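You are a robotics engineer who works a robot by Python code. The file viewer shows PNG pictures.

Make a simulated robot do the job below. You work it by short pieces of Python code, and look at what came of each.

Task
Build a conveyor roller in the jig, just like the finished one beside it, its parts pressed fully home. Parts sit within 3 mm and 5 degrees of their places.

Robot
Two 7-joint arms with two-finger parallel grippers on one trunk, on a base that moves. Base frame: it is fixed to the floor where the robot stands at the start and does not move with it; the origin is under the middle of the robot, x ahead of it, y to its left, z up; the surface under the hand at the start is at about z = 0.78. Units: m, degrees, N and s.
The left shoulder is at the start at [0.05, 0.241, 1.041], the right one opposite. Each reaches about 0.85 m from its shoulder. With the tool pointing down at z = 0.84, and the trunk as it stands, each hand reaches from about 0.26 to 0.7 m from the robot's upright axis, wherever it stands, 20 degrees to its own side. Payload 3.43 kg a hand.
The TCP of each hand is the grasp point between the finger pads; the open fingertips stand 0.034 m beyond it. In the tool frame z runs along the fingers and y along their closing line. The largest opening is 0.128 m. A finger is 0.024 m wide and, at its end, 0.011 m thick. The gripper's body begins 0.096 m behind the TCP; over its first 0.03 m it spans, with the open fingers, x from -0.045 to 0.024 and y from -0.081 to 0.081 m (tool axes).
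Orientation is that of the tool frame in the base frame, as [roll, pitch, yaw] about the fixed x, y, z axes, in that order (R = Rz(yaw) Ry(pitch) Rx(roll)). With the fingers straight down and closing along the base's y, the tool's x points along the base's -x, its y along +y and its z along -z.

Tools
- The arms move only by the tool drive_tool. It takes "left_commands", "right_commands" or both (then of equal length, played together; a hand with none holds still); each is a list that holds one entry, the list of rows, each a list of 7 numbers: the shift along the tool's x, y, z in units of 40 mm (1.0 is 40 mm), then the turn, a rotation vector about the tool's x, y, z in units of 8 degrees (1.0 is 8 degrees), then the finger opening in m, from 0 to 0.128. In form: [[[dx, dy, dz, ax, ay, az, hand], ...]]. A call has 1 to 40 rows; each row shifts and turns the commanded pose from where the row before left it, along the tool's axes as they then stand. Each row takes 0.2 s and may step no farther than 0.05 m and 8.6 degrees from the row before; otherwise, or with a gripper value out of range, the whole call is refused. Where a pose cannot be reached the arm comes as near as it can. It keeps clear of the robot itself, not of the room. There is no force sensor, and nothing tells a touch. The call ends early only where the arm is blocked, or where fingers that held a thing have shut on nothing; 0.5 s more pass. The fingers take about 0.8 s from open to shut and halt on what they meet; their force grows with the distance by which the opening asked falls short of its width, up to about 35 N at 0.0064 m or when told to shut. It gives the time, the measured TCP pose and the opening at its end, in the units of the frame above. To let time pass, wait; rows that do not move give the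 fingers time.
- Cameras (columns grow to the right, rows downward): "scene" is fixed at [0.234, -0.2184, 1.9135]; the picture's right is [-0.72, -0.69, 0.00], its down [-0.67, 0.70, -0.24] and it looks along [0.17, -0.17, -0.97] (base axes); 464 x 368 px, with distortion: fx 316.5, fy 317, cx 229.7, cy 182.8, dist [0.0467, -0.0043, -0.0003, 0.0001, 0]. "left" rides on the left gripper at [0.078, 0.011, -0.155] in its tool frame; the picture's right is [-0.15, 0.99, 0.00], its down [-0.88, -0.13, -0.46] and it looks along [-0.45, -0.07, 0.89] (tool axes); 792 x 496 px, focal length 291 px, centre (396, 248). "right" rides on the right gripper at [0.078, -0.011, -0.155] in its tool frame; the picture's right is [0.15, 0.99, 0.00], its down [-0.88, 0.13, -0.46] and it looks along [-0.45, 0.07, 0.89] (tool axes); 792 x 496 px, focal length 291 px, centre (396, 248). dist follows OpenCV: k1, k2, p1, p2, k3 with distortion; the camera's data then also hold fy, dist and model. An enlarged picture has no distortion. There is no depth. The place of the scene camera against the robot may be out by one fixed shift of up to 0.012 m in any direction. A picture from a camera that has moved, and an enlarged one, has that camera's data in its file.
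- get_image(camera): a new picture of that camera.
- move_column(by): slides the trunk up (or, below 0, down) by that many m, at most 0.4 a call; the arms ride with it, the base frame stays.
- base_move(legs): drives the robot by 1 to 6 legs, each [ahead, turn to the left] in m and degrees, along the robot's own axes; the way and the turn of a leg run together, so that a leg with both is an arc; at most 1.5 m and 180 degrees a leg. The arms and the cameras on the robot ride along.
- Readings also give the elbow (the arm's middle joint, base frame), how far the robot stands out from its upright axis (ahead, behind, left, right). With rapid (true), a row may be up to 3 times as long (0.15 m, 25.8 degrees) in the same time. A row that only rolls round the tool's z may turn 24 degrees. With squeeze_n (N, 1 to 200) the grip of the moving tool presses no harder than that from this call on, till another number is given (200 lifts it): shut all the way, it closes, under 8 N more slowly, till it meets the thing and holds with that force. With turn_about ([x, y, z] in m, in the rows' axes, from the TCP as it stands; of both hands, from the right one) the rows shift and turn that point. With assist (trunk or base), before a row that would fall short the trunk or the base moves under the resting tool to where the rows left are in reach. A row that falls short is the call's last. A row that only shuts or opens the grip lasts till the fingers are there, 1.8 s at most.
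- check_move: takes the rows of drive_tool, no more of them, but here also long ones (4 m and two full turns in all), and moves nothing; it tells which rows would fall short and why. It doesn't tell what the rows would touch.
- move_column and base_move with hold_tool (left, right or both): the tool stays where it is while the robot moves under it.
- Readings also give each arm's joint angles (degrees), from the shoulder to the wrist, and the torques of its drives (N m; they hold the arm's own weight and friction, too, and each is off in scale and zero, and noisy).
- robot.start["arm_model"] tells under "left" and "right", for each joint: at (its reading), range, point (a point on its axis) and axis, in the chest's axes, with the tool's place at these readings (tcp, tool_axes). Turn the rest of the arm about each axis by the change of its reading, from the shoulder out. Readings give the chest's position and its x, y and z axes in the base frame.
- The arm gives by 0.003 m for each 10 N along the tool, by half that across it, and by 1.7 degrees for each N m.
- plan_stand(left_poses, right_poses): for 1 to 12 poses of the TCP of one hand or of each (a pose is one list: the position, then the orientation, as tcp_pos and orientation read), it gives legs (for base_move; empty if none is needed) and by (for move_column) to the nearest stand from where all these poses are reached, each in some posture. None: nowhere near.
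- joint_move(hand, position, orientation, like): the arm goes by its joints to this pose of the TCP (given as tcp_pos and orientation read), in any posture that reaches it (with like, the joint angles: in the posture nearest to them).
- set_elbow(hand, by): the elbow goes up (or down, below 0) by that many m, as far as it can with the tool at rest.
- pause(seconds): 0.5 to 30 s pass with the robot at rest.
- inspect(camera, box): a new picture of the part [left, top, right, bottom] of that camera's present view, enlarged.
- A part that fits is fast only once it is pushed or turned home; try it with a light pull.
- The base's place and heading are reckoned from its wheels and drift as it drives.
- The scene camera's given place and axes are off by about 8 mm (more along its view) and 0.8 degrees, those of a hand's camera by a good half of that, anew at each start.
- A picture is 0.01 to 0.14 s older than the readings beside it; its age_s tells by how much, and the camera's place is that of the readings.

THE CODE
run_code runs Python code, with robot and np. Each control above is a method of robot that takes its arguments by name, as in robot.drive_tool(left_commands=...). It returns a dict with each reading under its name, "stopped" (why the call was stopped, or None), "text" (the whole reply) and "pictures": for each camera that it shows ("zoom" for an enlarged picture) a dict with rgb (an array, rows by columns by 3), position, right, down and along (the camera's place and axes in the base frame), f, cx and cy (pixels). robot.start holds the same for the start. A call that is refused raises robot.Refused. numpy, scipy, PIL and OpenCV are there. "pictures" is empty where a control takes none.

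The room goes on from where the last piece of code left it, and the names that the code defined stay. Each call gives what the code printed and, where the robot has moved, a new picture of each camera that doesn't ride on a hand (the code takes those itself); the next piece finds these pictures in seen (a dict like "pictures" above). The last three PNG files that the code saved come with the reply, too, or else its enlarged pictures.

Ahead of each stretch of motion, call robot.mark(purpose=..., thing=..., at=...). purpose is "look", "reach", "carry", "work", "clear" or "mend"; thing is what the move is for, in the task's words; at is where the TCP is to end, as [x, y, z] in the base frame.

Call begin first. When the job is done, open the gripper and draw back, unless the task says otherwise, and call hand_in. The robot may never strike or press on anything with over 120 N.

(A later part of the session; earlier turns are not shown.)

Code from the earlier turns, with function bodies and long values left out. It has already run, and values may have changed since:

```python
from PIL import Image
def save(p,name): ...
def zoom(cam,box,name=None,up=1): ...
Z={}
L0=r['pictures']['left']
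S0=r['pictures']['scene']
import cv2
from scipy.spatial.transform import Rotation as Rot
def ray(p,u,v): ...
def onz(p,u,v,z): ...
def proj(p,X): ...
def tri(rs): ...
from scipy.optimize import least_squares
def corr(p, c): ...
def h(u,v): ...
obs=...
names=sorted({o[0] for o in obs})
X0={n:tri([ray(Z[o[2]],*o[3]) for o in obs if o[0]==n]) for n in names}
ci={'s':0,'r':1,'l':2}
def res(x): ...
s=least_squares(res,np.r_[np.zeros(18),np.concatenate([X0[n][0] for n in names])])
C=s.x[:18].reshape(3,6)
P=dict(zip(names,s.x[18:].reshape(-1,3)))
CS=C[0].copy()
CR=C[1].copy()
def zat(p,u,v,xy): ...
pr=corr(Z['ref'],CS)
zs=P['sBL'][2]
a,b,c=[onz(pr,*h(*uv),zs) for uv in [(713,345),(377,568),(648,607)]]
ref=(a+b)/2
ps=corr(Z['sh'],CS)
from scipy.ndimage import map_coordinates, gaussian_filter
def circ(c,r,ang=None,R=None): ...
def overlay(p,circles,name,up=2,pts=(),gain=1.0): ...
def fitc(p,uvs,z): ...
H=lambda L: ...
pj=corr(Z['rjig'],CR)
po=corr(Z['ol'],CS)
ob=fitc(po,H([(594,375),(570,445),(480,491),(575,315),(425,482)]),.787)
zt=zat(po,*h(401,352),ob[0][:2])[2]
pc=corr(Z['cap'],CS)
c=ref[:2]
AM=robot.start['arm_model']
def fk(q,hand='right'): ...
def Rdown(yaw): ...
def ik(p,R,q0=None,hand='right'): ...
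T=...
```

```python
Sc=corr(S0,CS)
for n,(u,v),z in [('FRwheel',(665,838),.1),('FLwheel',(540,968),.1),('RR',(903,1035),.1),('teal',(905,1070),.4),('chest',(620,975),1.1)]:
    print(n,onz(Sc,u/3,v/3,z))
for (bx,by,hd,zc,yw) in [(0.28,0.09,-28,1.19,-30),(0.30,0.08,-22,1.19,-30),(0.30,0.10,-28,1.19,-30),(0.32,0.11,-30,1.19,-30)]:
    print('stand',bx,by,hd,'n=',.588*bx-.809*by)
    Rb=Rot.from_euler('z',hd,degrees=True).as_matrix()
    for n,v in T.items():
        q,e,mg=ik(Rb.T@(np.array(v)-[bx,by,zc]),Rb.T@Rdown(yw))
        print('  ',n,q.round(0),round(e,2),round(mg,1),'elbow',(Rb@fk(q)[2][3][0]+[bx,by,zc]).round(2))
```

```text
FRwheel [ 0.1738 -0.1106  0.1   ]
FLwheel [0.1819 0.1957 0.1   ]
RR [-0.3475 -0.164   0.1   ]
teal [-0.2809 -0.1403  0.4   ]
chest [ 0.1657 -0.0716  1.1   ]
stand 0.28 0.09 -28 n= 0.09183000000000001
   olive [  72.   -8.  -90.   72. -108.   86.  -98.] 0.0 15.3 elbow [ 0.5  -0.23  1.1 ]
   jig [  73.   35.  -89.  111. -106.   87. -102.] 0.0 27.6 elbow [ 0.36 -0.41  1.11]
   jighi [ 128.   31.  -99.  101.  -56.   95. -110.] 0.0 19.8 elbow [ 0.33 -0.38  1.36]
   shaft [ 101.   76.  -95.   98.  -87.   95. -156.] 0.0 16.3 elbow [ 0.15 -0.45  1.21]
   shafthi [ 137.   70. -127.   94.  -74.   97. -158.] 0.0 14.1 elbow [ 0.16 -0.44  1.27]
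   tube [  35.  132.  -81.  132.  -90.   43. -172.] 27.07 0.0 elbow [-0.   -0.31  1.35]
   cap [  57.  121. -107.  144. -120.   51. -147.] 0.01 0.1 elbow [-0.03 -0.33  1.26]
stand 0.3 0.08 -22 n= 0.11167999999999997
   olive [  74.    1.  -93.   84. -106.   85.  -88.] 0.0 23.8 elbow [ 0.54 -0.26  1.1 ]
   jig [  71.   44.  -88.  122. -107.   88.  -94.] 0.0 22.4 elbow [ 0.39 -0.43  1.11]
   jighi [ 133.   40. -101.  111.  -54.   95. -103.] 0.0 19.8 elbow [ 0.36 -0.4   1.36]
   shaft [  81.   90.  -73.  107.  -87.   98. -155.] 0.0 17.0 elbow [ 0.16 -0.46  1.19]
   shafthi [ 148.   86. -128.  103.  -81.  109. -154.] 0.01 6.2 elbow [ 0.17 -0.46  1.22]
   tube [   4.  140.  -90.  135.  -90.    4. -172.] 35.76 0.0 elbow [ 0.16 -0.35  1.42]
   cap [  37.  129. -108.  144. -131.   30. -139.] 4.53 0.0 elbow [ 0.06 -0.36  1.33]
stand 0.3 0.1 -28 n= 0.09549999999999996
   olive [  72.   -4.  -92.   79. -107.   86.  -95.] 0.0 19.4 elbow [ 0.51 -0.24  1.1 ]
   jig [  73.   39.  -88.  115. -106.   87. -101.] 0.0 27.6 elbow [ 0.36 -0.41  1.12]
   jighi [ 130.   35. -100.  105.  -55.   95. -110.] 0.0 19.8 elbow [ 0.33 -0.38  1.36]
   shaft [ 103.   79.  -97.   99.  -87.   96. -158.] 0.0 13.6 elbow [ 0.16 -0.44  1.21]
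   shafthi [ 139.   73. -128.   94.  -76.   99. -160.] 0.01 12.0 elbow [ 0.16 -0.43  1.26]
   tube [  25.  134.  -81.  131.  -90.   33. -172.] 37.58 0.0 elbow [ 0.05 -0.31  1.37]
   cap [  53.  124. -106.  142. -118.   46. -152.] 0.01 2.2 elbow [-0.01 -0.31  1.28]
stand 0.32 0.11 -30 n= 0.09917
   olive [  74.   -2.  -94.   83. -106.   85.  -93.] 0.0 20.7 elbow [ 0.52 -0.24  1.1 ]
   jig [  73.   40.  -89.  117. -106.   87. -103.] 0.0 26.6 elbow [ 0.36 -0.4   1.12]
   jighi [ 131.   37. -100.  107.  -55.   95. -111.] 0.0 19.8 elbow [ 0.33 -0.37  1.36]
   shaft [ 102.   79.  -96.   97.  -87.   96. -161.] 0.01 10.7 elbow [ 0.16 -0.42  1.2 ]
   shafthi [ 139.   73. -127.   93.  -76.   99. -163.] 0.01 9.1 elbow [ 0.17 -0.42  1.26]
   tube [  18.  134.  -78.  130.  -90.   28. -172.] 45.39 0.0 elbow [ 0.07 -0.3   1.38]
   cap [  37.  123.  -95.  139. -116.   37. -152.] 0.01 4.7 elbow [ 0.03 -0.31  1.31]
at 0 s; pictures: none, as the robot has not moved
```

```python
bx,by,hd,zc=0.27,0.10,-52,1.19
Rb=Rot.from_euler('z',hd,degrees=True).as_matrix()
for n,hand,yw in [('olive','left',-60),('jig','left',-60),('jig','right',-35),('jighi','right',-35),('shaft','right',-50),('shafthi','right',-50),('tube','right',-70),('cap','right',-60)]:
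    q,e,mg=ik(Rb.T@(np.array(T[n])-[bx,by,zc]),Rb.T@Rdown(yw),hand=hand)
    print(n,hand,q.round(0),round(e,2),round(mg,1)); assert e<1
robot.mark(purpose='reach',thing='drive head of the roller',at=[0.54,-0.042,1.18])
r=robot.move_column(by=0.15); print(r['stopped'])
r=robot.base_move(legs=[[0,20.3],[0.288,0],[0,-72.3]]); print(r['text'])
r=robot.get_image(camera='left'); L1=r['pictures']['left']; save(L1,'l.png')
r=robot.get_image(camera='right'); R1=r['pictures']['right']; save(R1,'r.png'); print(r.keys())
```

```text
olive left [  78.   66. -101.  125. -107.   75. -126.] 0.0 19.1
jig left [  81.   23.  -97.   99. -100.   82. -110.] 0.0 33.5
jig right [  78.    3.  -92.   83. -102.   86. -116.] 0.0 25.7
jighi right [ 123.    0.  -96.   72.  -57.   95. -125.] 0.0 19.8
shaft right [  94.   30.  -88.   65.  -89.   95. -148.] 0.0 20.0
shafthi right [ 110.   27. -104.   60.  -73.   95. -151.] 0.0 19.8
tube right [  80.   88.  -90.  116.  -95.   81. -134.] 0.0 28.5
cap right [  69.   80.  -96.  131. -111.   73. -118.] 0.0 13.3
None
time_s: 8.7
left_tcp_pos: [0.5367, -0.043, 1.1832]
left_orientation: [-179.9, -0.1, 128.3]
left_opening: 0.1278
left_joint angles: [113.9, 34.7, -66.5, 119.1, -52.6, 109.9, -84.5]
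left_joint torques: [8.64, 0.32, 4.91, -3.33, 0.09, -0.02, 0.02]
left_elbow: [0.7621, 0.1228, 1.3065]
right_tcp_pos: [0.3634, -0.3309, 1.1441]
right_orientation: [180.0, 0.0, 128.2]
right_opening: 0.1279
right_joint angles: [101.8, 42.1, -68.5, 106.0, -72.0, 115.2, -110.4]
right_joint torques: [7.98, -1.01, 6.06, -1.74, 0.1, -0.09, 0.07]
right_elbow: [0.1013, -0.3938, 1.2475]
trunk travel left (down, up): [-0.362, 0.039]
robot x, y, heading: [0.267, 0.0995, -51.6]
stands out: [0.442, 0.28, 0.47, 0.504]
chest position: [0.2649, 0.097, 1.1906]
chest axes: [[0.6202, -0.7845, 0.0], [0.7845, 0.6202, -0.0002], [0.0001, 0.0001, 1.0]]
dict_keys(['stopped', 'text', 'taken', 'pictures'])
at 9 s; pictures: scene, l.png, r.png
```

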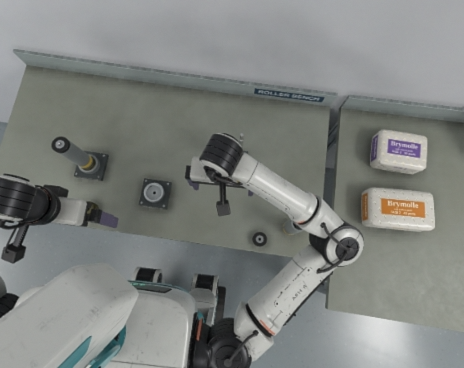

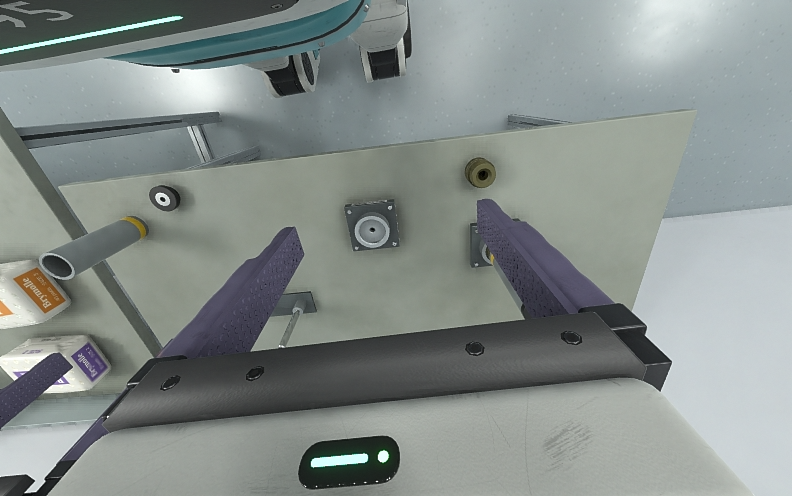

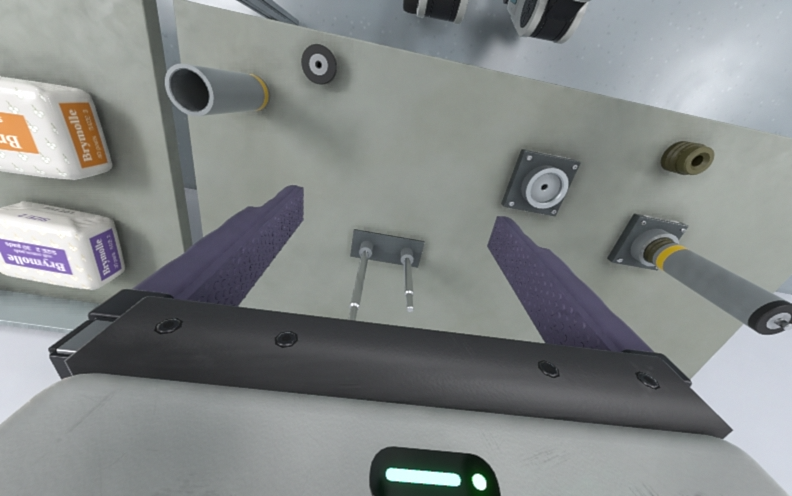

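```python
def zc_(cam,u,v,w=132,name=None):
    W,Hh=(464,368) if cam=='scene' else (792,496)
    hh=w*Hh/W
    l=int(np.clip(u-w/2,0,W-w)); t=int(np.clip(v-hh/2,0,Hh-hh-1))
    return zoom(cam,[l,t,l+int(w),t+int(round(hh))],name,2 if cam=='scene' else 1)
Z['r1jig']=zc_('right',542,183,name='z1.png')
Z['r1ol']=zc_('right',688,158,name='z2.png')
Z['r1ref']=zc_('right',655,245,name='z3.png')
```

```text
at 9 s; pictures: z1.png, z2.png, z3.png
```

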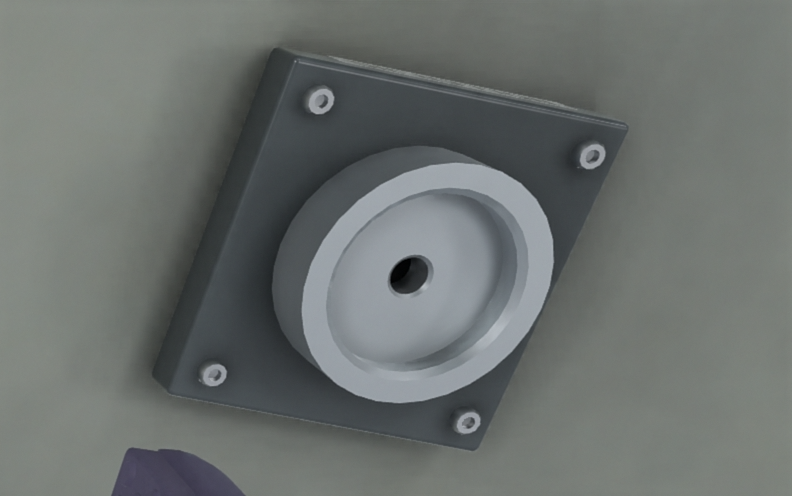

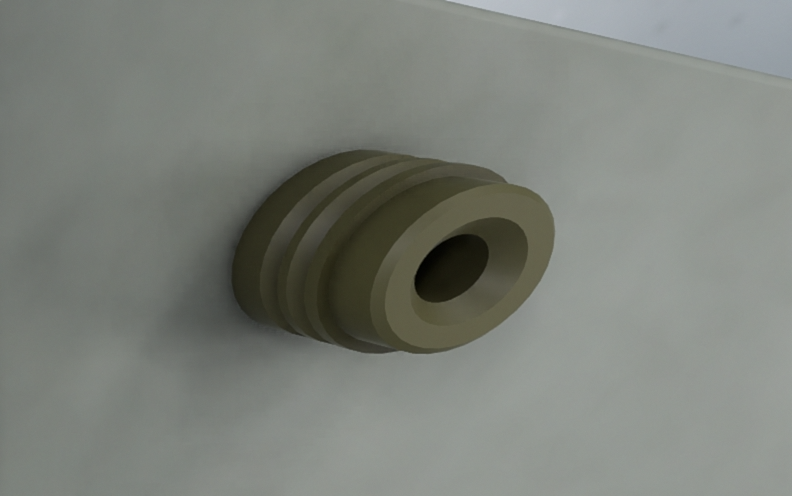

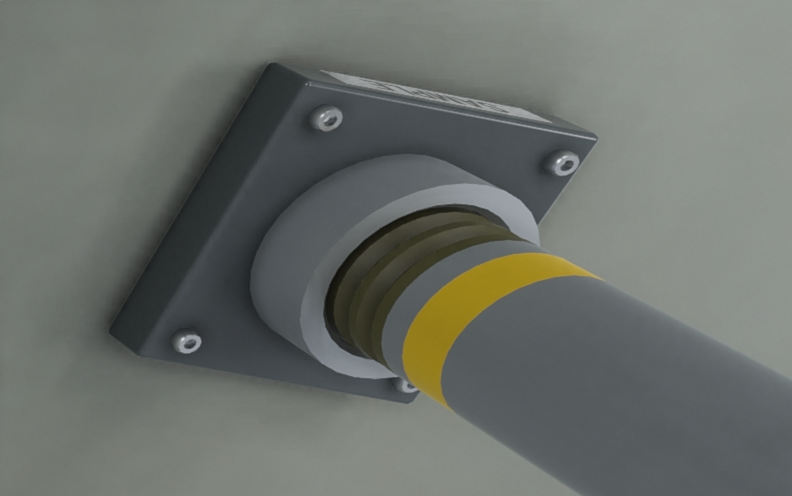

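```python
Z['r1reft']=zc_('right',760,310,name='z1.png')
Z['r1tube']=zc_('right',250,80,w=190,name='z2.png')
Z['r1sh']=zc_('right',388,272,w=160,name='z3.png')
```

```text
at 9 s; pictures: z1.png, z2.png, z3.png
```

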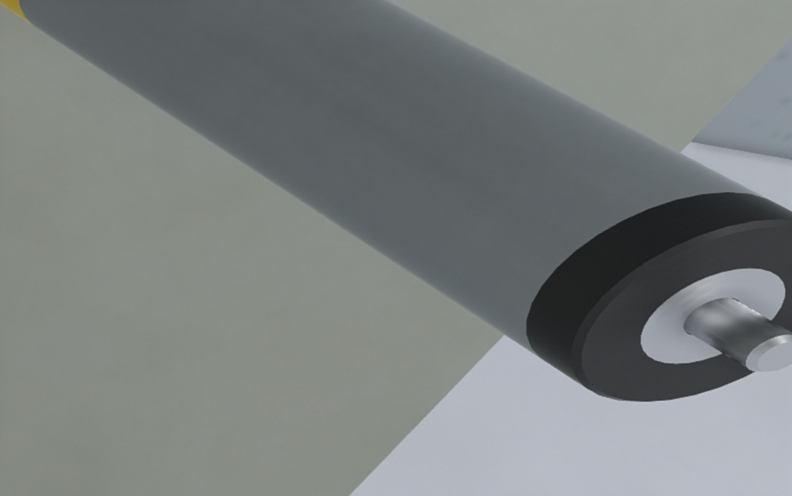

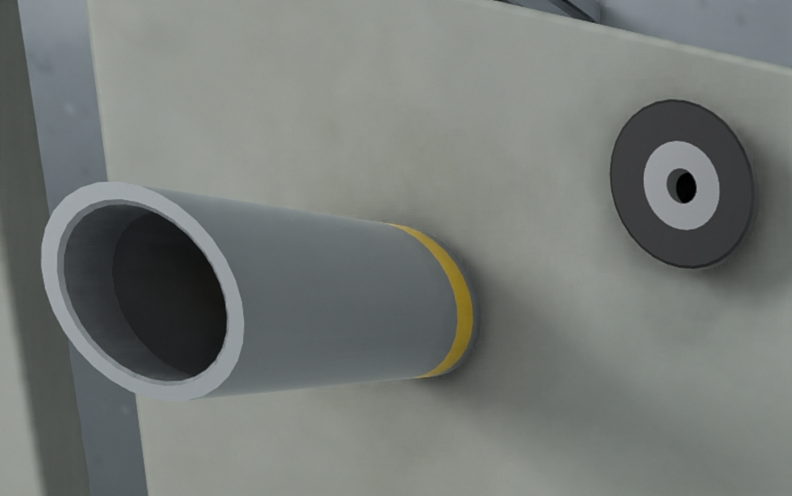

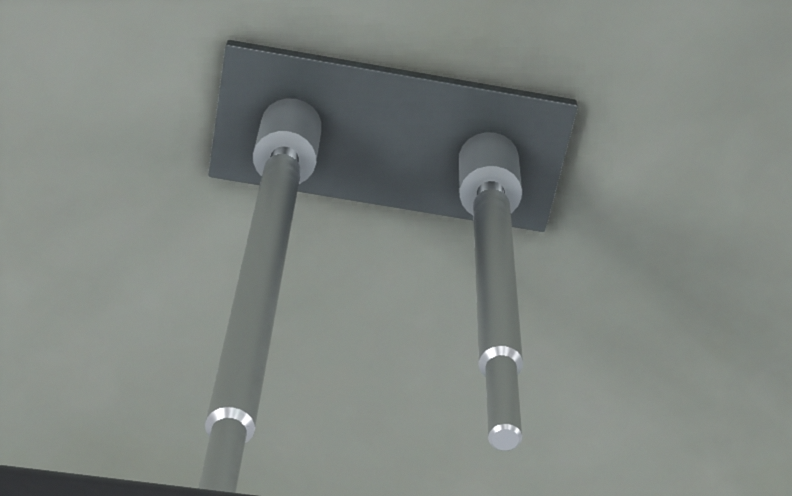

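```python
Z['l1jig']=zc_('left',372,226,name='z1.png')
Z['l1ol']=zc_('left',481,175,name='z2.png')
Z['l1tube']=zc_('left',110,232,w=170,name='z3.png')
```

```text
at 9 s; pictures: z1.png, z2.png, z3.png
```

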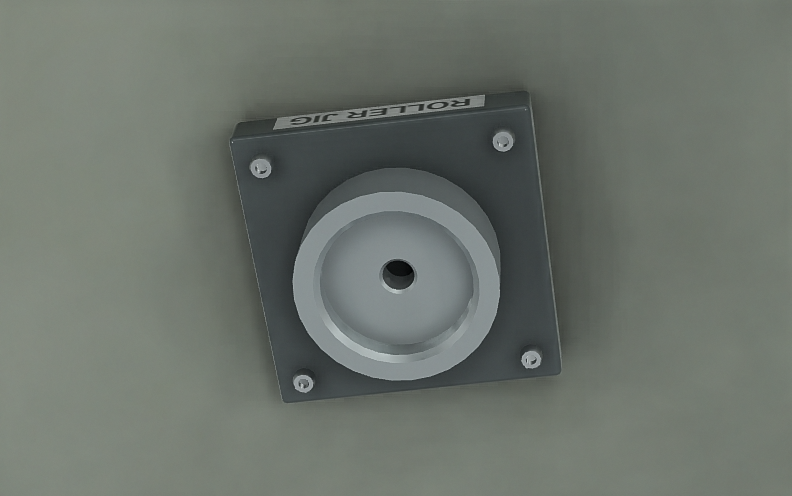

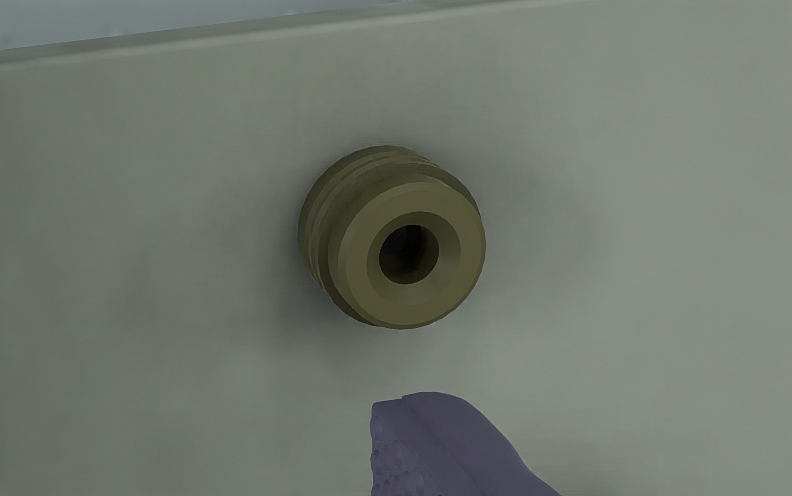

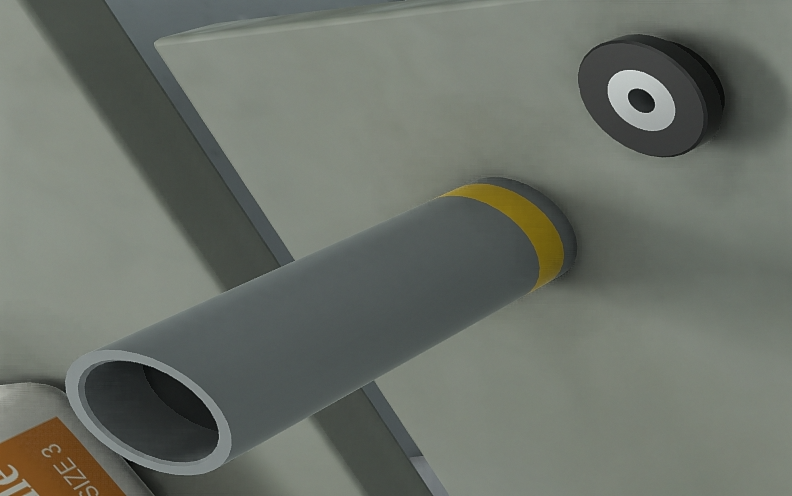

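```python
Z['rfA']=zc_('right',280,215); Z['rfB']=zc_('right',515,245)
Z['lfA']=zc_('left',280,255); Z['lfB']=zc_('left',500,228)
def g(im,gm=1.5): return (255*(im/255.)**(1/gm)).astype(np.uint8)
Image.fromarray(g(np.hstack([Z['rfA']['rgb'],Z['rfB']['rgb']]))).save('z1.png')
Image.fromarray(g(np.hstack([Z['lfA']['rgb'],Z['lfB']['rgb']]))).save('z2.png')
Z['s1jig']=zc_('scene',155,193,w=76,name='z3.png')
```

```text
at 9 s; pictures: z1.png, z2.png, z3.png
```

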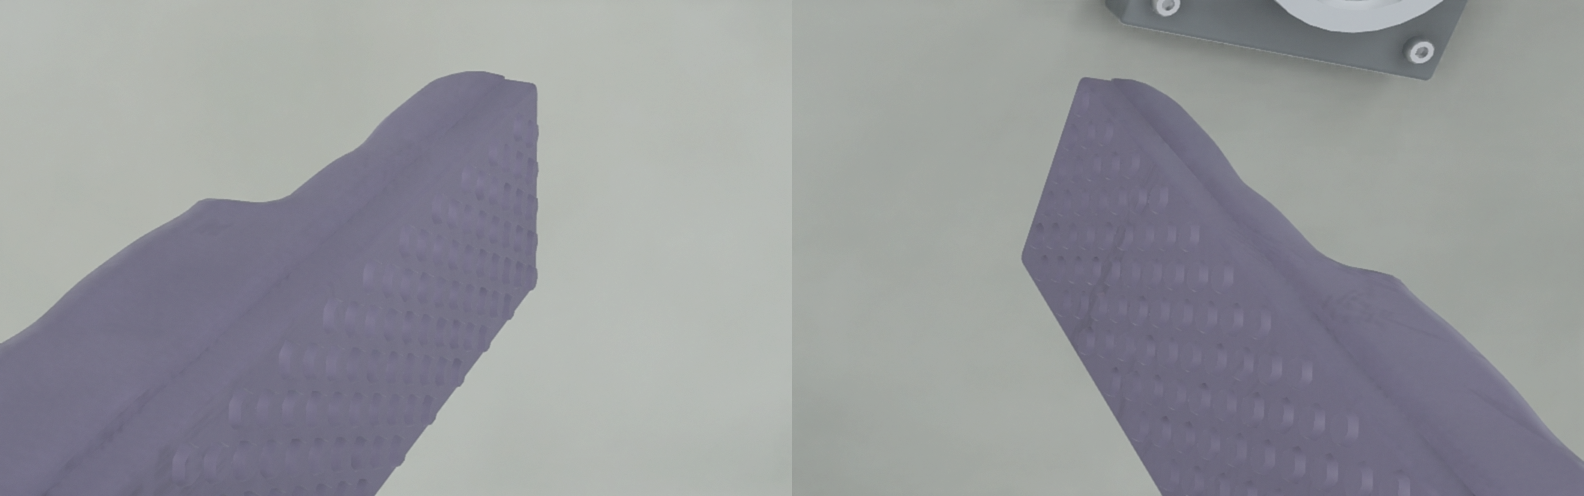

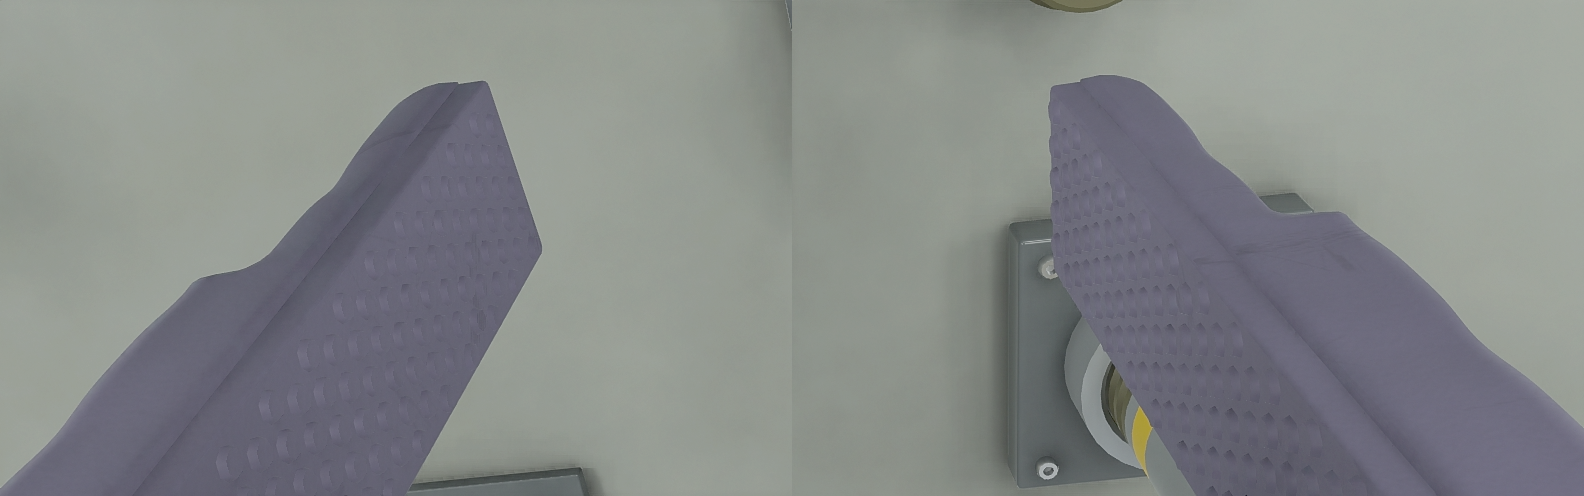

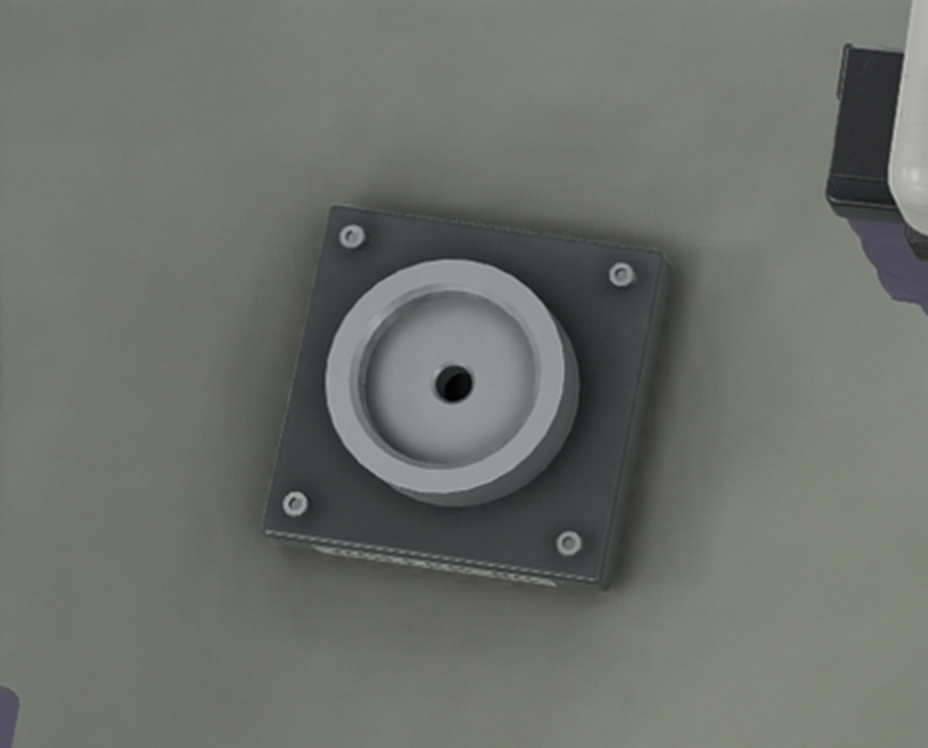

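```python
def RofE(e): return Rot.from_euler('xyz',e,degrees=True).as_matrix()
def intool(p,pos,ori):
    R=RofE(ori); q=dict(p); q['position']=R.T@(p['position']-np.array(pos))
    for k in('right','down','along'): q[k]=R.T@p[k]
    return q
st=robot.start
TC={}
for hand,a,b,pos,ori in [('right',Z['rjig'],R1,[0.3634,-0.3309,1.1441],[180,0,128.2]),('left',L0,L1,[0.5367,-0.043,1.1832],[-179.9,-0.1,128.3])]:
    q0=intool(a,st[hand+'_tcp_pos'],st[hand+'_orientation']); q1=intool(b,pos,ori)
    for q in(q0,q1): print(hand,[q[k] for k in('position','right','down','along')])
    TC[hand]={k:(q0[k]+q1[k])/2 for k in('position','right','down','along')}
def tv(p,hand):
    q=dict(p); q.update(TC[hand]); return q
def edges(p,c,r,arc=(0,360),w=4,n=48,R=None,sign=0):
    a=np.radians(np.linspace(arc[0],arc[1],n,endpoint=False))
    uv=proj(p,circ(c,r,a,R)); t=proj(p,circ(c,r,a+1e-3,R))-uv; t/=np.linalg.norm(t,axis=1)[:,None]
    nn=np.stack([t[:,1],-t[:,0]],1); cc=proj(p,c); nn*=np.sign(((uv-cc)*nn).sum(1))[:,None]
    im=gaussian_filter(p['rgb'].astype(float),(0.8,0.8,0)); s=np.arange(-w,w+.01,.25); out=[]
    for u,d in zip(uv,nn):
        q=u+s[:,None]*d
        if q.min()<1 or q[:,0].max()>im.shape[1]-2 or q[:,1].max()>im.shape[0]-2: continue
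        v=np.stack([map_coordinates(im[:,:,k],[q[:,1],q[:,0]],order=1) for k in range(3)],1)
        gr=np.gradient(gaussian_filter(v,(2,0),mode='nearest'),axis=0)
        gm=np.linalg.norm(gr,axis=1) if sign==0 else sign*gr.sum(1)
        i=np.argmax(gm)
        if 1<i<len(s)-2 and gm[i]>0.35: out.append(q[i])
    return np.array(out)
def refine(p,uvs,z,arc=(0,360),w=4,sign=0):
    c,r,_=fitc(p,uvs,z)
    return refc(p,c,r,arc,w,sign)
def refc(p,c,r,arc=(0,360),w=4,sign=0):
    z=c[2]
    for ww in (w,2.5):
        E=edges(p,c,r,arc,ww,sign=sign)
        for it in range(3):
            c,r,sd=fitc(p,E,z); d=np.array([abs(np.linalg.norm(onz(p,*e,z)-c)-r) for e in E]); E=E[d<max(2*sd,5e-5)]
    return E
VIEW={k:('s','s') for k in['ref','ol','sh','cap','sjig','s1jig']}
VIEW.update({k:('r','r0') for k in['rjig','rsh','rsh2']}); VIEW.update({k:('l','l0') for k in['lcap','lsh']})
VIEW.update({k:('r','r1') for k in Z if k.startswith('r1')}); VIEW.update({k:('l','l1') for k in Z if k.startswith('l1')})
PO=[(n,k,uv) for n,c,k,uv in obs if n not in('cap',)]
PO+=[('sBL','s1jig',h(351,236)),('sBR','s1jig',h(621,274)),('sFL','s1jig',h(295,503)),('sFR','s1jig',h(568,543)),('sFR','rjig',(460,108)),
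('sFR','r1jig',(320,100)),('sFL','r1jig',(592,155)),('sBR','r1jig',(213,374)),('sBL','r1jig',(467,421)),('hole','r1jig',(410,275)),
('sFR','l1jig',(260,168)),('sFL','l1jig',(503,141)),('sBR','l1jig',(303,383)),('sBL','l1jig',(531,359)),('hole','l1jig',(398,276)),
('FR','r1sh',(227,45)),('FL','r1sh',(577,104)),('BR','r1sh',(209,177)),('BL','r1sh',(545,231)),('tS','r1sh',(505,438)),('shS','r1sh',(500,360)),('shL','r1sh',(230,425)),('shL','sh',h(612,259)),('tL','sh',h(619,195)),
('qFR','r1ref',(327,119)),('qFL','r1ref',(566,163)),('qBR','r1ref',(189,343)),('qBR','ref',h(713,345)),('qFL','ref',h(377,568)),('qFR','ref',h(648,607)),
('qtip','ref',h(157,186)),('qtip','r1reft',(774,356))]
CO=[]
def addc(n,k,uvs,z,arc=(0,360),w=4,sign=0):
    E=refine(Z[k],uvs,z,arc,w,sign); CO.append((n,k,E)); print(n,k,len(E),fitc(Z[k],E,z))
addc('cup','rjig',[(253,326),(391,222),(529,335),(391,443)],.82)
addc('cup','r1jig',[(302,310),(455,163),(553,250),(400,402)],.82)
addc('cup','l1jig',[(293,282),(392,192),(500,288),(400,380)],.82)
addc('cup','s1jig',H([(326,380),(448,259),(564,372),(442,493)]),.82,w=3)
addc('csk','ol',H([(338,358),(405,290),(465,348),(398,414)]),.83,w=2.5)
addc('csk','r1ol',[(411,297),(497,217),(528,245),(443,325)],.83)
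addc('csk','l1ol',[(367,263),(417,211),(461,255),(410,305)],.83)
addc('capb','cap',H([(194,486),(241,438),(288,486),(241,533)]),.81,w=3)
addc('capb','lcap',[(101,222),(137,189),(240,280),(205,311)],.81)
addc('capb','r1tube',[(644,180),(677,141),(719,190),(686,229)],.81)
addc('capb','l1tube',[(608,90),(630,70),(675,110),(654,131)],.81)
addc('tubet','r1tube',[(41,258),(108,182),(244,325),(180,399)],.945)
addc('tubet','l1tube',[(66,382),(110,350),(233,440),(190,475)],.945)
addc('tubet','cap',H([(826,290),(726,189),(726,389),(648,226)]),.945,arc=(130,340),w=2.5)
addc('qcapb','ref',H([(125,210),(186,153),(235,198),(174,256)]),1.012,w=2.5)
addc('qcapb','r1reft',[(641,342),(756,268),(785,290),(672,364),(690,287)],1.012)
```

```text
right [array([ 0.0774, -0.0107, -0.1551]), array([0.147 , 0.9891, 0.0021]), array([-0.8807,  0.1319, -0.455 ]), array([-0.4502,  0.065 ,  0.8905])]
right [array([ 0.0777, -0.0105, -0.1564]), array([0.1478, 0.9891, 0.0013]), array([-0.8809,  0.1322, -0.4546]), array([-0.4497,  0.0662,  0.8907])]
left [array([ 0.0773,  0.0122, -0.1534]), array([-0.1444,  0.9895,  0.0003]), array([-0.8799, -0.1283, -0.4574]), array([-0.4525, -0.0663,  0.8893])]
left [array([ 0.0783,  0.0108, -0.1553]), array([-0.1445,  0.9895, -0.001 ]), array([-0.881 , -0.129 , -0.4552]), array([-0.4505, -0.065 ,  0.8904])]
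cup rjig 44 (array([ 0.5709, -0.1946,  0.82  ]), np.float64(0.034091120479578046), np.float64(6.685518119158423e-05))
cup r1jig 46 (array([ 0.5778, -0.1842,  0.82  ]), np.float64(0.03427960328157501), np.float64(6.462887685351232e-05))
cup l1jig 45 (array([ 0.5709, -0.1975,  0.82  ]), np.float64(0.033594649133682694), np.float64(7.207736312964397e-05))
cup s1jig 43 (array([ 0.5926, -0.2034,  0.82  ]), np.float64(0.034267943076355986), np.float64(6.41679413134375e-05))
csk ol 47 (array([ 0.7146, -0.0071,  0.83  ]), np.float64(0.01395288461101085), np.float64(4.170827278536701e-05))
csk r1ol 39 (array([0.698 , 0.0115, 0.83  ]), np.float64(0.013900556713124007), np.float64(5.443136517297198e-05))
csk l1ol 39 (array([ 0.6883, -0.0017,  0.83  ]), np.float64(0.013620421531628457), np.float64(3.536707838257044e-05))
capb cap 48 (array([ 0.2125, -0.3443,  0.81  ]), np.float64(0.012985825011228405), np.float64(5.269266420493544e-05))
capb lcap 47 (array([ 0.2033, -0.3361,  0.81  ]), np.float64(0.01278068922343448), np.float64(6.785436219290718e-05))
capb r1tube 47 (array([ 0.1983, -0.3271,  0.81  ]), np.float64(0.012949487294721108), np.float64(3.334467079342891e-05))
capb l1tube 46 (array([ 0.2003, -0.3387,  0.81  ]), np.float64(0.012810596199070608), np.float64(4.983439871065345e-05))
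tubet r1tube 47 (array([ 0.1485, -0.4326,  0.945 ]), np.float64(0.02488465266556925), np.float64(5.520734599847875e-05))
tubet l1tube 44 (array([ 0.1526, -0.4431,  0.945 ]), np.float64(0.024698267307222924), np.float64(0.00011590979574390713))
tubet cap 41 (array([ 0.161 , -0.4487,  0.945 ]), np.float64(0.024996121332628893), np.float64(9.241592562743358e-05))
qcapb ref 37 (array([ 0.8372, -0.1129,  1.012 ]), np.float64(0.013127308042632683), np.float64(4.7325743938779007e-07))
qcapb r1reft 43 (array([ 0.8232, -0.0947,  1.012 ]), np.float64(0.013105906095837422), np.float64(6.275379825008421e-05))
at 9 s; pictures: none, as the robot has not moved
```

```python
FO=[('r','rfA',(537,85),(1,-1)),('r','rfA',(536,285),(-1,-1)),('r','rfB',(290,77),(1,1)),('r','rfB',(229,259),(-1,1)),
    ('l','lfA',(487,80),(1,-1)),('l','lfA',(543,250),(-1,-1)),('l','lfB',(259,86),(1,1)),('l','lfB',(264,275),(-1,1))]
HN={'r':'right','l':'left'}
def onzv(p,E,z):
    d=p['along']+((E[:,0]-p['cx'])/p['f'])[:,None]*p['right']+((E[:,1]-p['cy'])/p['f'])[:,None]*p['down']
    return p['position']+d*((z-p['position'][2])/d[:,2])[:,None]
SAMEZ=[('sBL','sBR'),('sBL','sFL'),('sBL','sFR'),('BL','BR'),('BL','FR'),('BL','FL'),('pS','pL'),('sBL','qFR'),('sBL','qFL'),('sBL','qBR')]
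SAMEXY=[('hole','cup',.0002),('tL','shL',.0002),('qtip','qcapb',.0004)]
SOL={}
def BA(verbose=True):
    global CAM,PT,RAD,VP
    pn=sorted({o[0] for o in PO}|{o[0] for o in CO}); cn=sorted({o[0] for o in CO})
    ks=sorted({o[1] for o in PO}|{o[1] for o in CO})
    vn=sorted({VIEW[k][1] for k in ks}-{'s'})
    x0=[]
    for n in pn:
        if n in SOL: x0.append(SOL[n]); continue
        rs=[ray(Z[k],*uv) for m,k,uv in PO if m==n]+[ray(Z[k],*E.mean(0)) for m,k,E in CO if m==n]
        x0.append(tri(rs)[0] if len(rs)>1 else rs[0][0]+rs[0][1]*(1.0-rs[0][0][2])/rs[0][1][2])
    def unpack(x):
        i=18; C=x[:18].reshape(3,6); B=x[i:i+3]; i+=3; F=x[i:i+3]; i+=3
        V=dict(zip(vn,x[i:i+6*len(vn)].reshape(-1,6))); i+=6*len(vn)
        Rr=dict(zip(cn,x[i:i+len(cn)])); i+=len(cn)
        return C,B,F,V,Rr,dict(zip(pn,x[i:].reshape(-1,3)))
    def res(x):
        C,B,F,V,Rr,Pp=unpack(x); cam={}; pose={}
        for k in ks:
            c,v=VIEW[k]
            if v not in pose:
                q=corr(Z[k],C[ci[c]]+(V[v] if v in V else 0))
                if v in('r0','l0'):
                    Rz=Rot.from_euler('z',B[2]).as_matrix()
                    for kk in('position','right','down','along'): q[kk]=Rz@q[kk]
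                    q['position']=q['position']+[B[0],B[1],0]
                pose[v]={kk:q[kk] for kk in('position','right','down','along')}
            cam[k]={**Z[k],**pose[v]}
        r=[]
        for n,k,uv in PO: r.append((proj(cam[k],Pp[n])-uv)/(0.6 if VIEW[k][0]=='s' else 1.2))
        for n,k,E in CO: r.append((np.linalg.norm(onzv(cam[k],E,Pp[n][2])-Pp[n],axis=1)-Rr[n])/(.0008 if VIEW[k][0]=='s' else .0005))
        for c,k,uv,(sx,sy) in FO:
            r.append((proj(corr(tv(Z[k],HN[c]),C[ci[c]]),[sx*(.012+F[0]),sy*(.064+F[1]),.034+F[2]])-uv)/2.5)
        r+=[F/np.array([.001,.0005,.0007]),C[0,:3]/.008,C[0,3:]/.01,C[1,:3]/.003,C[1,3:]/.005,C[2,:3]/.003,C[2,3:]/.005,B/np.array([.01,.01,.02])]
        for v in V.values(): r+=[v[:3]/.0003,v[3:]/.001]
        r.append([(Pp[a][2]-Pp[b][2])/.0003 for a,b in SAMEZ])
        for a,b,sg in SAMEXY: r.append((Pp[a][:2]-Pp[b][:2])/sg)
        return np.concatenate(r)
    s=least_squares(res,np.r_[np.zeros(24+6*len(vn)),np.full(len(cn),.02),np.concatenate(x0)],loss='soft_l1',f_scale=2,x_scale=.01)
    C,B,F,VP,RAD,PT=unpack(s.x); CAM={'scene':C[0],'right':C[1],'left':C[2]}; SOL.update(PT)
    print('cost',s.cost,len(s.fun),'\n',C,'\nB',B,'F',F)
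    if verbose:
        for v in VP: print(v,VP[v])
        for n in pn: print(n,PT[n],round(RAD[n],5) if n in RAD else '')
BA()
```

```text
cost 41.64932609909515 905 
 [[-0.0027  0.0061  0.004  -0.0083  0.0038 -0.0096]
 [-0.0027  0.0022  0.008  -0.0065 -0.0016 -0.0055]
 [ 0.0048 -0.0032 -0.0048 -0.0045  0.006   0.0061]] 
B [-0.0011 -0.0002  0.0059] F [-0.0003  0.0002 -0.0001]
l0 [-0.0001 -0.     -0.     -0.      0.0003  0.0004]
l1 [ 0.0001  0.      0.     -0.0001 -0.      0.0003]
r0 [ 0.      0.0001 -0.0001 -0.0003 -0.0002 -0.0001]
r1 [-0.0001 -0.0001  0.      0.0001  0.0001 -0.0005]
BL [ 0.564  -0.4627  0.7838] 
BR [ 0.4522 -0.5454  0.7838] 
FL [ 0.5288 -0.4149  0.7839] 
FR [ 0.417  -0.4973  0.7837] 
capb [ 0.2007 -0.3376  0.8002] 0.01303
csk [0.6995 0.0039 0.8224] 0.01392
cup [ 0.5778 -0.1932  0.818 ] 0.03397
hole [ 0.5777 -0.1931  0.8078] 
pL [ 0.4577 -0.5031  0.8131] 
pS [ 0.5222 -0.4558  0.8131] 
qBR [ 0.8122 -0.1577  0.7992] 
qFL [ 0.8292 -0.0458  0.7992] 
qFR [ 0.7647 -0.0934  0.7991] 
qcapb [ 0.8213 -0.1016  1.0074] 0.013
qtip [ 0.8213 -0.1021  1.0189] 
sBL [ 0.6339 -0.2018  0.7992] 
sBR [ 0.5693 -0.2492  0.7993] 
sFL [ 0.5865 -0.1372  0.7993] 
sFR [ 0.5217 -0.1846  0.7993] 
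shL [ 0.458  -0.5022  0.9727] 
shS [ 0.5228 -0.4562  0.9211] 
tL [ 0.458  -0.5022  1.0126] 
tS [ 0.5233 -0.4567  0.9578] 
tubet [ 0.1514 -0.4426  0.9382] 0.02499
at 9 s; pictures: none, as the robot has not moved
```

```python
for hand,s in(('right',1),('left',-1)):
    a=np.radians(8.39); b=np.arcsin(.4553)
    rt=np.array([s*np.sin(a),np.cos(a),0]); ex=np.array([-np.cos(a),s*np.sin(a),0]); ez=np.array([0,0,1.])
    TC[hand]=dict(position=np.array([.0777,-s*.0112,-.155]),right=rt,down=ex*np.cos(b)-ez*np.sin(b),along=ex*np.sin(b)+ez*np.cos(b))
BA(False)
def campose(p,hand):
    A=np.stack([p[k] for k in('right','down','along')],1); B=np.stack([TC[hand][k] for k in('right','down','along')],1)
    R=Rot.from_matrix(A@B.T).as_matrix(); return p['position']-R@TC[hand]['position'],R
def eul(R): return Rot.from_matrix(R).as_euler('xyz',degrees=True)
CMD={'left':[*campose(L1,'left'),.128],'right':[*campose(R1,'right'),.128]}
def path(p0,wps,blend):
    P=[np.array(p0,float)]+[np.array(w,float) for w in wps]; out=[P[0]]
    for i in range(1,len(P)-1):
        a,b=P[i-1]-P[i],P[i+1]-P[i]; la,lb=np.linalg.norm(a),np.linalg.norm(b)
        bl=blend[i-1] if np.ndim(blend) else blend
        A=P[i]+a/la*min(bl,la*(.95 if i==1 else .5)); B=P[i]+b/lb*min(bl,lb*(.95 if i==len(P)-2 else .5))
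        for t in np.linspace(0,1,15): out.append((1-t)**2*A+2*t*(1-t)*P[i]+t*t*B)
    out.append(P[-1]); out=np.array(out); s=np.r_[0,np.cumsum(np.linalg.norm(np.diff(out,axis=0),axis=1))]
    return out,s
def prof(n):
    v=np.minimum(np.minimum(np.arange(n)+.6,n-np.arange(n)-.5),2.5); return np.cumsum(v)/v.sum()
def plan(hand,wps=None,R=None,op=None,v=.18,blend=.04,n=None,rot=(0,1),opr=(0,1)):
    p0,R0,o0=CMD[hand]; R=R0 if R is None else R; op=o0 if op is None else op; wps=[p0] if wps is None else wps
    pts,s=path(p0,wps,blend); rv=Rot.from_matrix(R0.T@R).as_rotvec()
    if n is None:
        n=1
        while True:
            d=np.diff(np.r_[0,prof(n)]).max()
            if d*s[-1]<=v*.2 and d*np.degrees(np.linalg.norm(rv))/(rot[1]-rot[0])<=7: break
            n+=1
    rows=[];pp,Rp=p0,R0
    for f in prof(n):
        p=np.array([np.interp(f*s[-1],s,pts[:,k]) for k in range(3)])
        Rn=R0@Rot.from_rotvec(rv*np.clip((f-rot[0])/(rot[1]-rot[0]),0,1)).as_matrix()
        o=o0+(op-o0)*np.clip((f-opr[0])/max(opr[1]-opr[0],1e-9),0,1)
        rows.append([float(x) for x in np.r_[Rp.T@(p-pp)/.04,np.degrees(Rot.from_matrix(Rp.T@Rn).as_rotvec())/8,np.clip(o,0,.128)]]); pp,Rp=p,Rn
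    return rows,[pp,Rp,op]
LOG=[]
def go(left=None,right=None,**kw):
    global last
    spec={k:v for k,v in(('left',left),('right',right)) if v is not None}
    n=max(len(plan(k,**v)[0]) for k,v in spec.items())
    pl={k:plan(k,**{**v,'n':n}) for k,v in spec.items()}
    args={k+'_commands':[pl[k][0]] for k in pl}
    if kw.pop('check',False):
        print(robot.check_move(**args)['text']); return
    last=robot.drive_tool(**args,**kw); LOG.append(last)
    for k in pl:
        CMD[k]=pl[k][1]
        print(k,n,'rows; cmd',CMD[k][0],eul(CMD[k][1]).round(2),'\n  read',last[k+'_tcp_pos'],last[k+'_orientation'],'open',last[k+'_opening'],'\n  q',last[k+'_joint angles'],'tau',last[k+'_joint torques'])
        p,R=campose(robot.get_image(camera=k)['pictures'][k],k); print('  cam-derived',p,eul(R).round(2))
    print('stopped',last['stopped'],'chest',last['chest position'],'t',last['time_s'])
    return last
def pic(cam,name=None):
    p=robot.get_image(camera=cam)['pictures'][cam]
    if name: save(p,name)
    return p
def zat3(cam,X,w=132,name=None):
    p=corr(pic(cam),CAM[cam]); u,v=proj(p,X); return zc_(cam,u,v,w,name)
ol=PT['csk']
mv=dict(wps=[[ol[0],ol[1],.96],[ol[0],ol[1],.875]],R=Rdown(-55),op=.085,blend=.07)
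go(left=mv,check=True)
robot.mark(purpose='reach',thing='drive head of the roller',at=[float(ol[0]),float(ol[1]),.826])
go(left=mv); print(last['pictures'].keys())
L2=pic('left','l.png')
Z['l2ol']=zat3('left',ol,name='z1.png'); Z['l2jig']=zat3('left',PT['cup'],w=260,name='z2.png')
```

```text
cost 41.505953065577756 905 
 [[-0.0035  0.0059  0.0039 -0.0083  0.0043 -0.0108]
 [-0.0024  0.0027  0.0077 -0.0064 -0.0016 -0.0068]
 [ 0.0055 -0.0035 -0.0045 -0.0047  0.0051  0.0048]] 
B [-0.0012 -0.0007  0.0063] F [-0.0003  0.0002 -0.0001]
every row is in reach
left 13 rows; cmd [0.6991 0.004  0.875 ] [180.   0. 125.] 
  read [0.6981, 0.0018, 0.8752] [-179.9, 0.1, 124.7] open 0.0851 
  q [82.0, 69.2, -98.3, 127.1, -102.0, 79.1, -124.3] tau [7.59, 2.04, 5.6, 1.11, 0.02, -0.02, 0.06]
  cam-derived [0.6989 0.0025 0.8737] [-179.82    0.14  124.71]
stopped None chest [0.2662, 0.0982, 1.1917] t 11.5
dict_keys([])
at 12 s; pictures: scene, l.png, z1.png, z2.png
```

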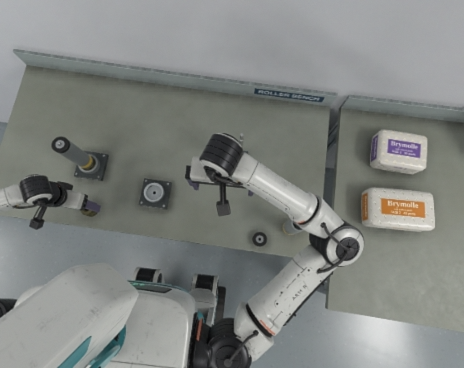

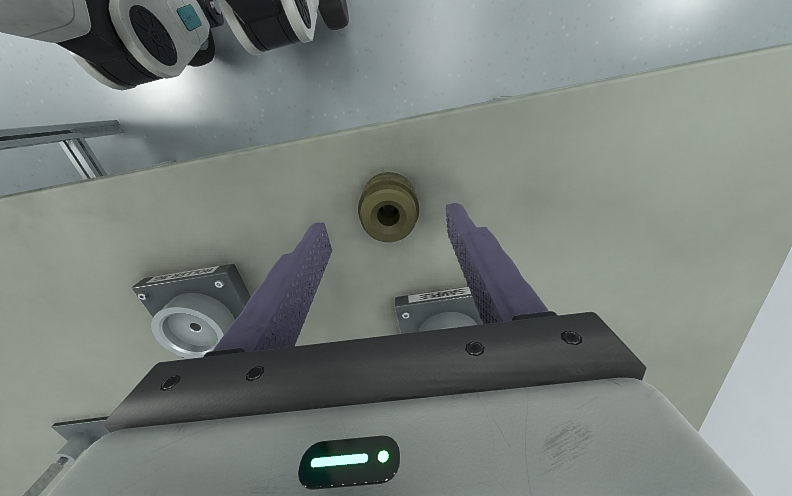

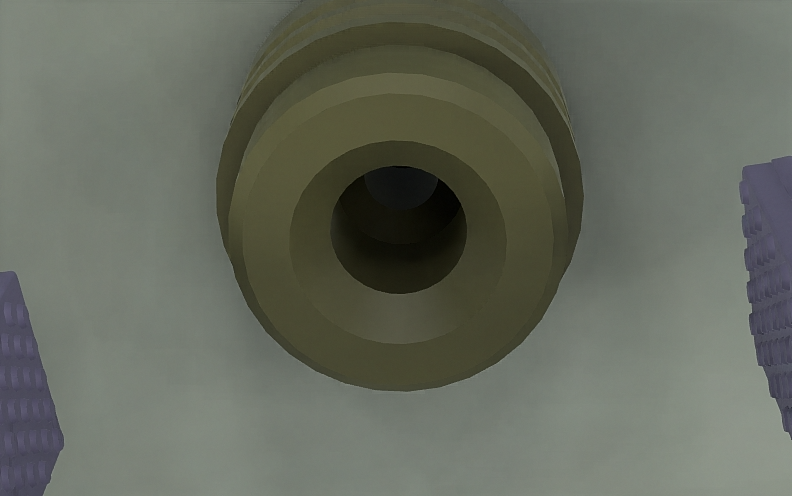

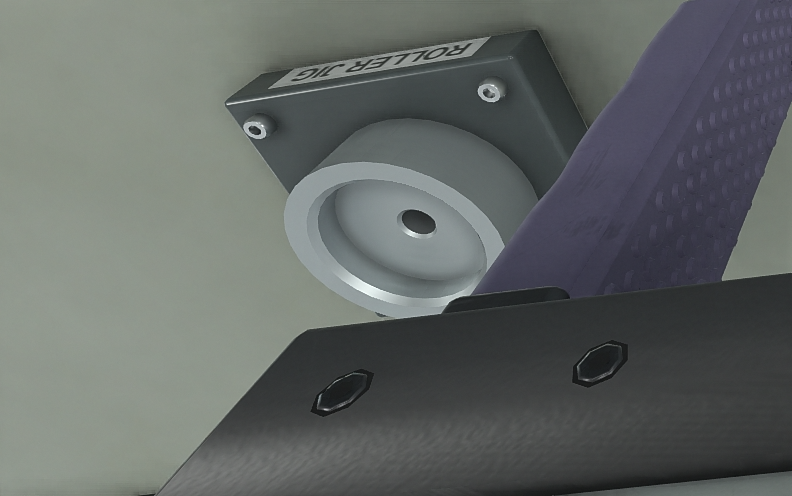

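```python
VIEW.update({'l2ol':('l','l2'),'l2jig':('l','l2')})
addc('csk','l2ol',[(290,242),(398,141),(507,242),(398,344)],.822)
PO+=[('sFR','l2jig',(255,129)),('sFL','l2jig',(489,92)),('hole','l2jig',(416,224))]
addc('cup','l2jig',[(284,212),(360,162),(480,212),(390,316),(305,268)],.818)
BA()
p=corr(Z['l2ol'],CAM['left']); print(fitc(p,CO[-2][2],PT['csk'][2]))
```

```text
csk l2ol 39 (array([ 0.6941, -0.002 ,  0.822 ]), np.float64(0.01374361445463402), np.float64(2.46246589603066e-05))
cup l2jig 34 (array([ 0.5746, -0.1973,  0.818 ]), np.float64(0.033789392151910076), np.float64(0.00010922212434417193))
cost 43.79760362809741 990 
 [[-0.0037  0.0052  0.0036 -0.0091  0.0045 -0.0112]
 [-0.0024  0.0028  0.0074 -0.0058 -0.0014 -0.0071]
 [ 0.0057 -0.0033 -0.0047 -0.0041  0.0044  0.0043]] 
B [-0.0015 -0.0004  0.0062] F [-0.0003  0.0003 -0.0001]
l0 [-0.0001 -0.     -0.      0.      0.0004  0.0004]
l1 [ 0.0001 -0.      0.     -0.0001 -0.      0.0002]
l2 [ 0.0001  0.0001 -0.0001 -0.0001 -0.0001 -0.0001]
r0 [ 0.0001  0.0001 -0.     -0.0002 -0.0001 -0.    ]
r1 [-0.0002 -0.0001  0.0001  0.0001 -0.0001 -0.0005]
BL [ 0.5638 -0.4621  0.785 ] 
BR [ 0.4522 -0.545   0.785 ] 
FL [ 0.5286 -0.4144  0.785 ] 
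FR [ 0.417  -0.497   0.7849] 
capb [ 0.2007 -0.3377  0.8012] 0.01303
csk [0.6986 0.0042 0.8232] 0.01389
cup [ 0.5775 -0.1928  0.8184] 0.03397
hole [ 0.5774 -0.1927  0.8085] 
pL [ 0.4577 -0.5026  0.8142] 
pS [ 0.522  -0.4553  0.8142] 
qBR [ 0.8115 -0.157   0.7998] 
qFL [ 0.8282 -0.0452  0.7998] 
qFR [ 0.764  -0.0928  0.7998] 
qcapb [ 0.8208 -0.1009  1.0078] 0.01298
qtip [ 0.8208 -0.1014  1.0193] 
sBL [ 0.6334 -0.2013  0.7999] 
sBR [ 0.569  -0.2488  0.7999] 
sFL [ 0.586  -0.1368  0.7999] 
sFR [ 0.5214 -0.1843  0.7999] 
shL [ 0.4583 -0.5018  0.9735] 
shS [ 0.5229 -0.4557  0.922 ] 
tL [ 0.4583 -0.5018  1.0134] 
tS [ 0.5234 -0.4562  0.9587] 
tubet [ 0.1517 -0.4427  0.9392] 0.025
(array([0.6985, 0.0043, 0.8232]), np.float64(0.013865471073777027), np.float64(2.1573807013766575e-05))
at 12 s; pictures: none, as the robot has not moved
```

```python
def actual(hand): return campose(pic(hand),hand)
def sync(hand):
    p,R=actual(hand); CMD[hand][0]=p; CMD[hand][1]=R
def grip(hand,op,**kw):
    global last
    last=robot.drive_tool(**{hand+'_commands':[[[0,0,0,0,0,0,op]]]},**kw); CMD[hand][2]=op; LOG.append(last)
    print('opening',last[hand+'_opening'],last['stopped'],last[hand+'_tcp_pos'],actual(hand)[0])
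ol=PT['csk']; sync('left')
go(left=dict(wps=[[ol[0],ol[1],.8268]],R=Rdown(-55),op=.066,v=.1))
grip('left',0)
Z['l3ol']=zat3('left',ol,w=160,name='z1.png')
Z['r3ol']=zat3('right',ol,name='z2.png')
```

```text
left 4 rows; cmd [0.6986 0.0042 0.8268] [180.   0. 125.] 
  read [0.6979, 0.0042, 0.8282] [-179.9, 0.0, 125.2] open 0.0649 
  q [76.1, 67.3, -101.1, 124.3, -108.5, 73.5, -122.9] tau [8.41, 2.51, 5.65, 1.28, 0.12, 0.07, 0.0]
  cam-derived [0.6975 0.0047 0.827 ] [-179.89    0.11  125.22]
stopped None chest [0.2661, 0.0983, 1.1917] t 13.1
opening 0.0492 None [0.6979, 0.0042, 0.8282] [0.6976 0.0047 0.8271]
at 14 s; pictures: scene, z1.png, z2.png
```

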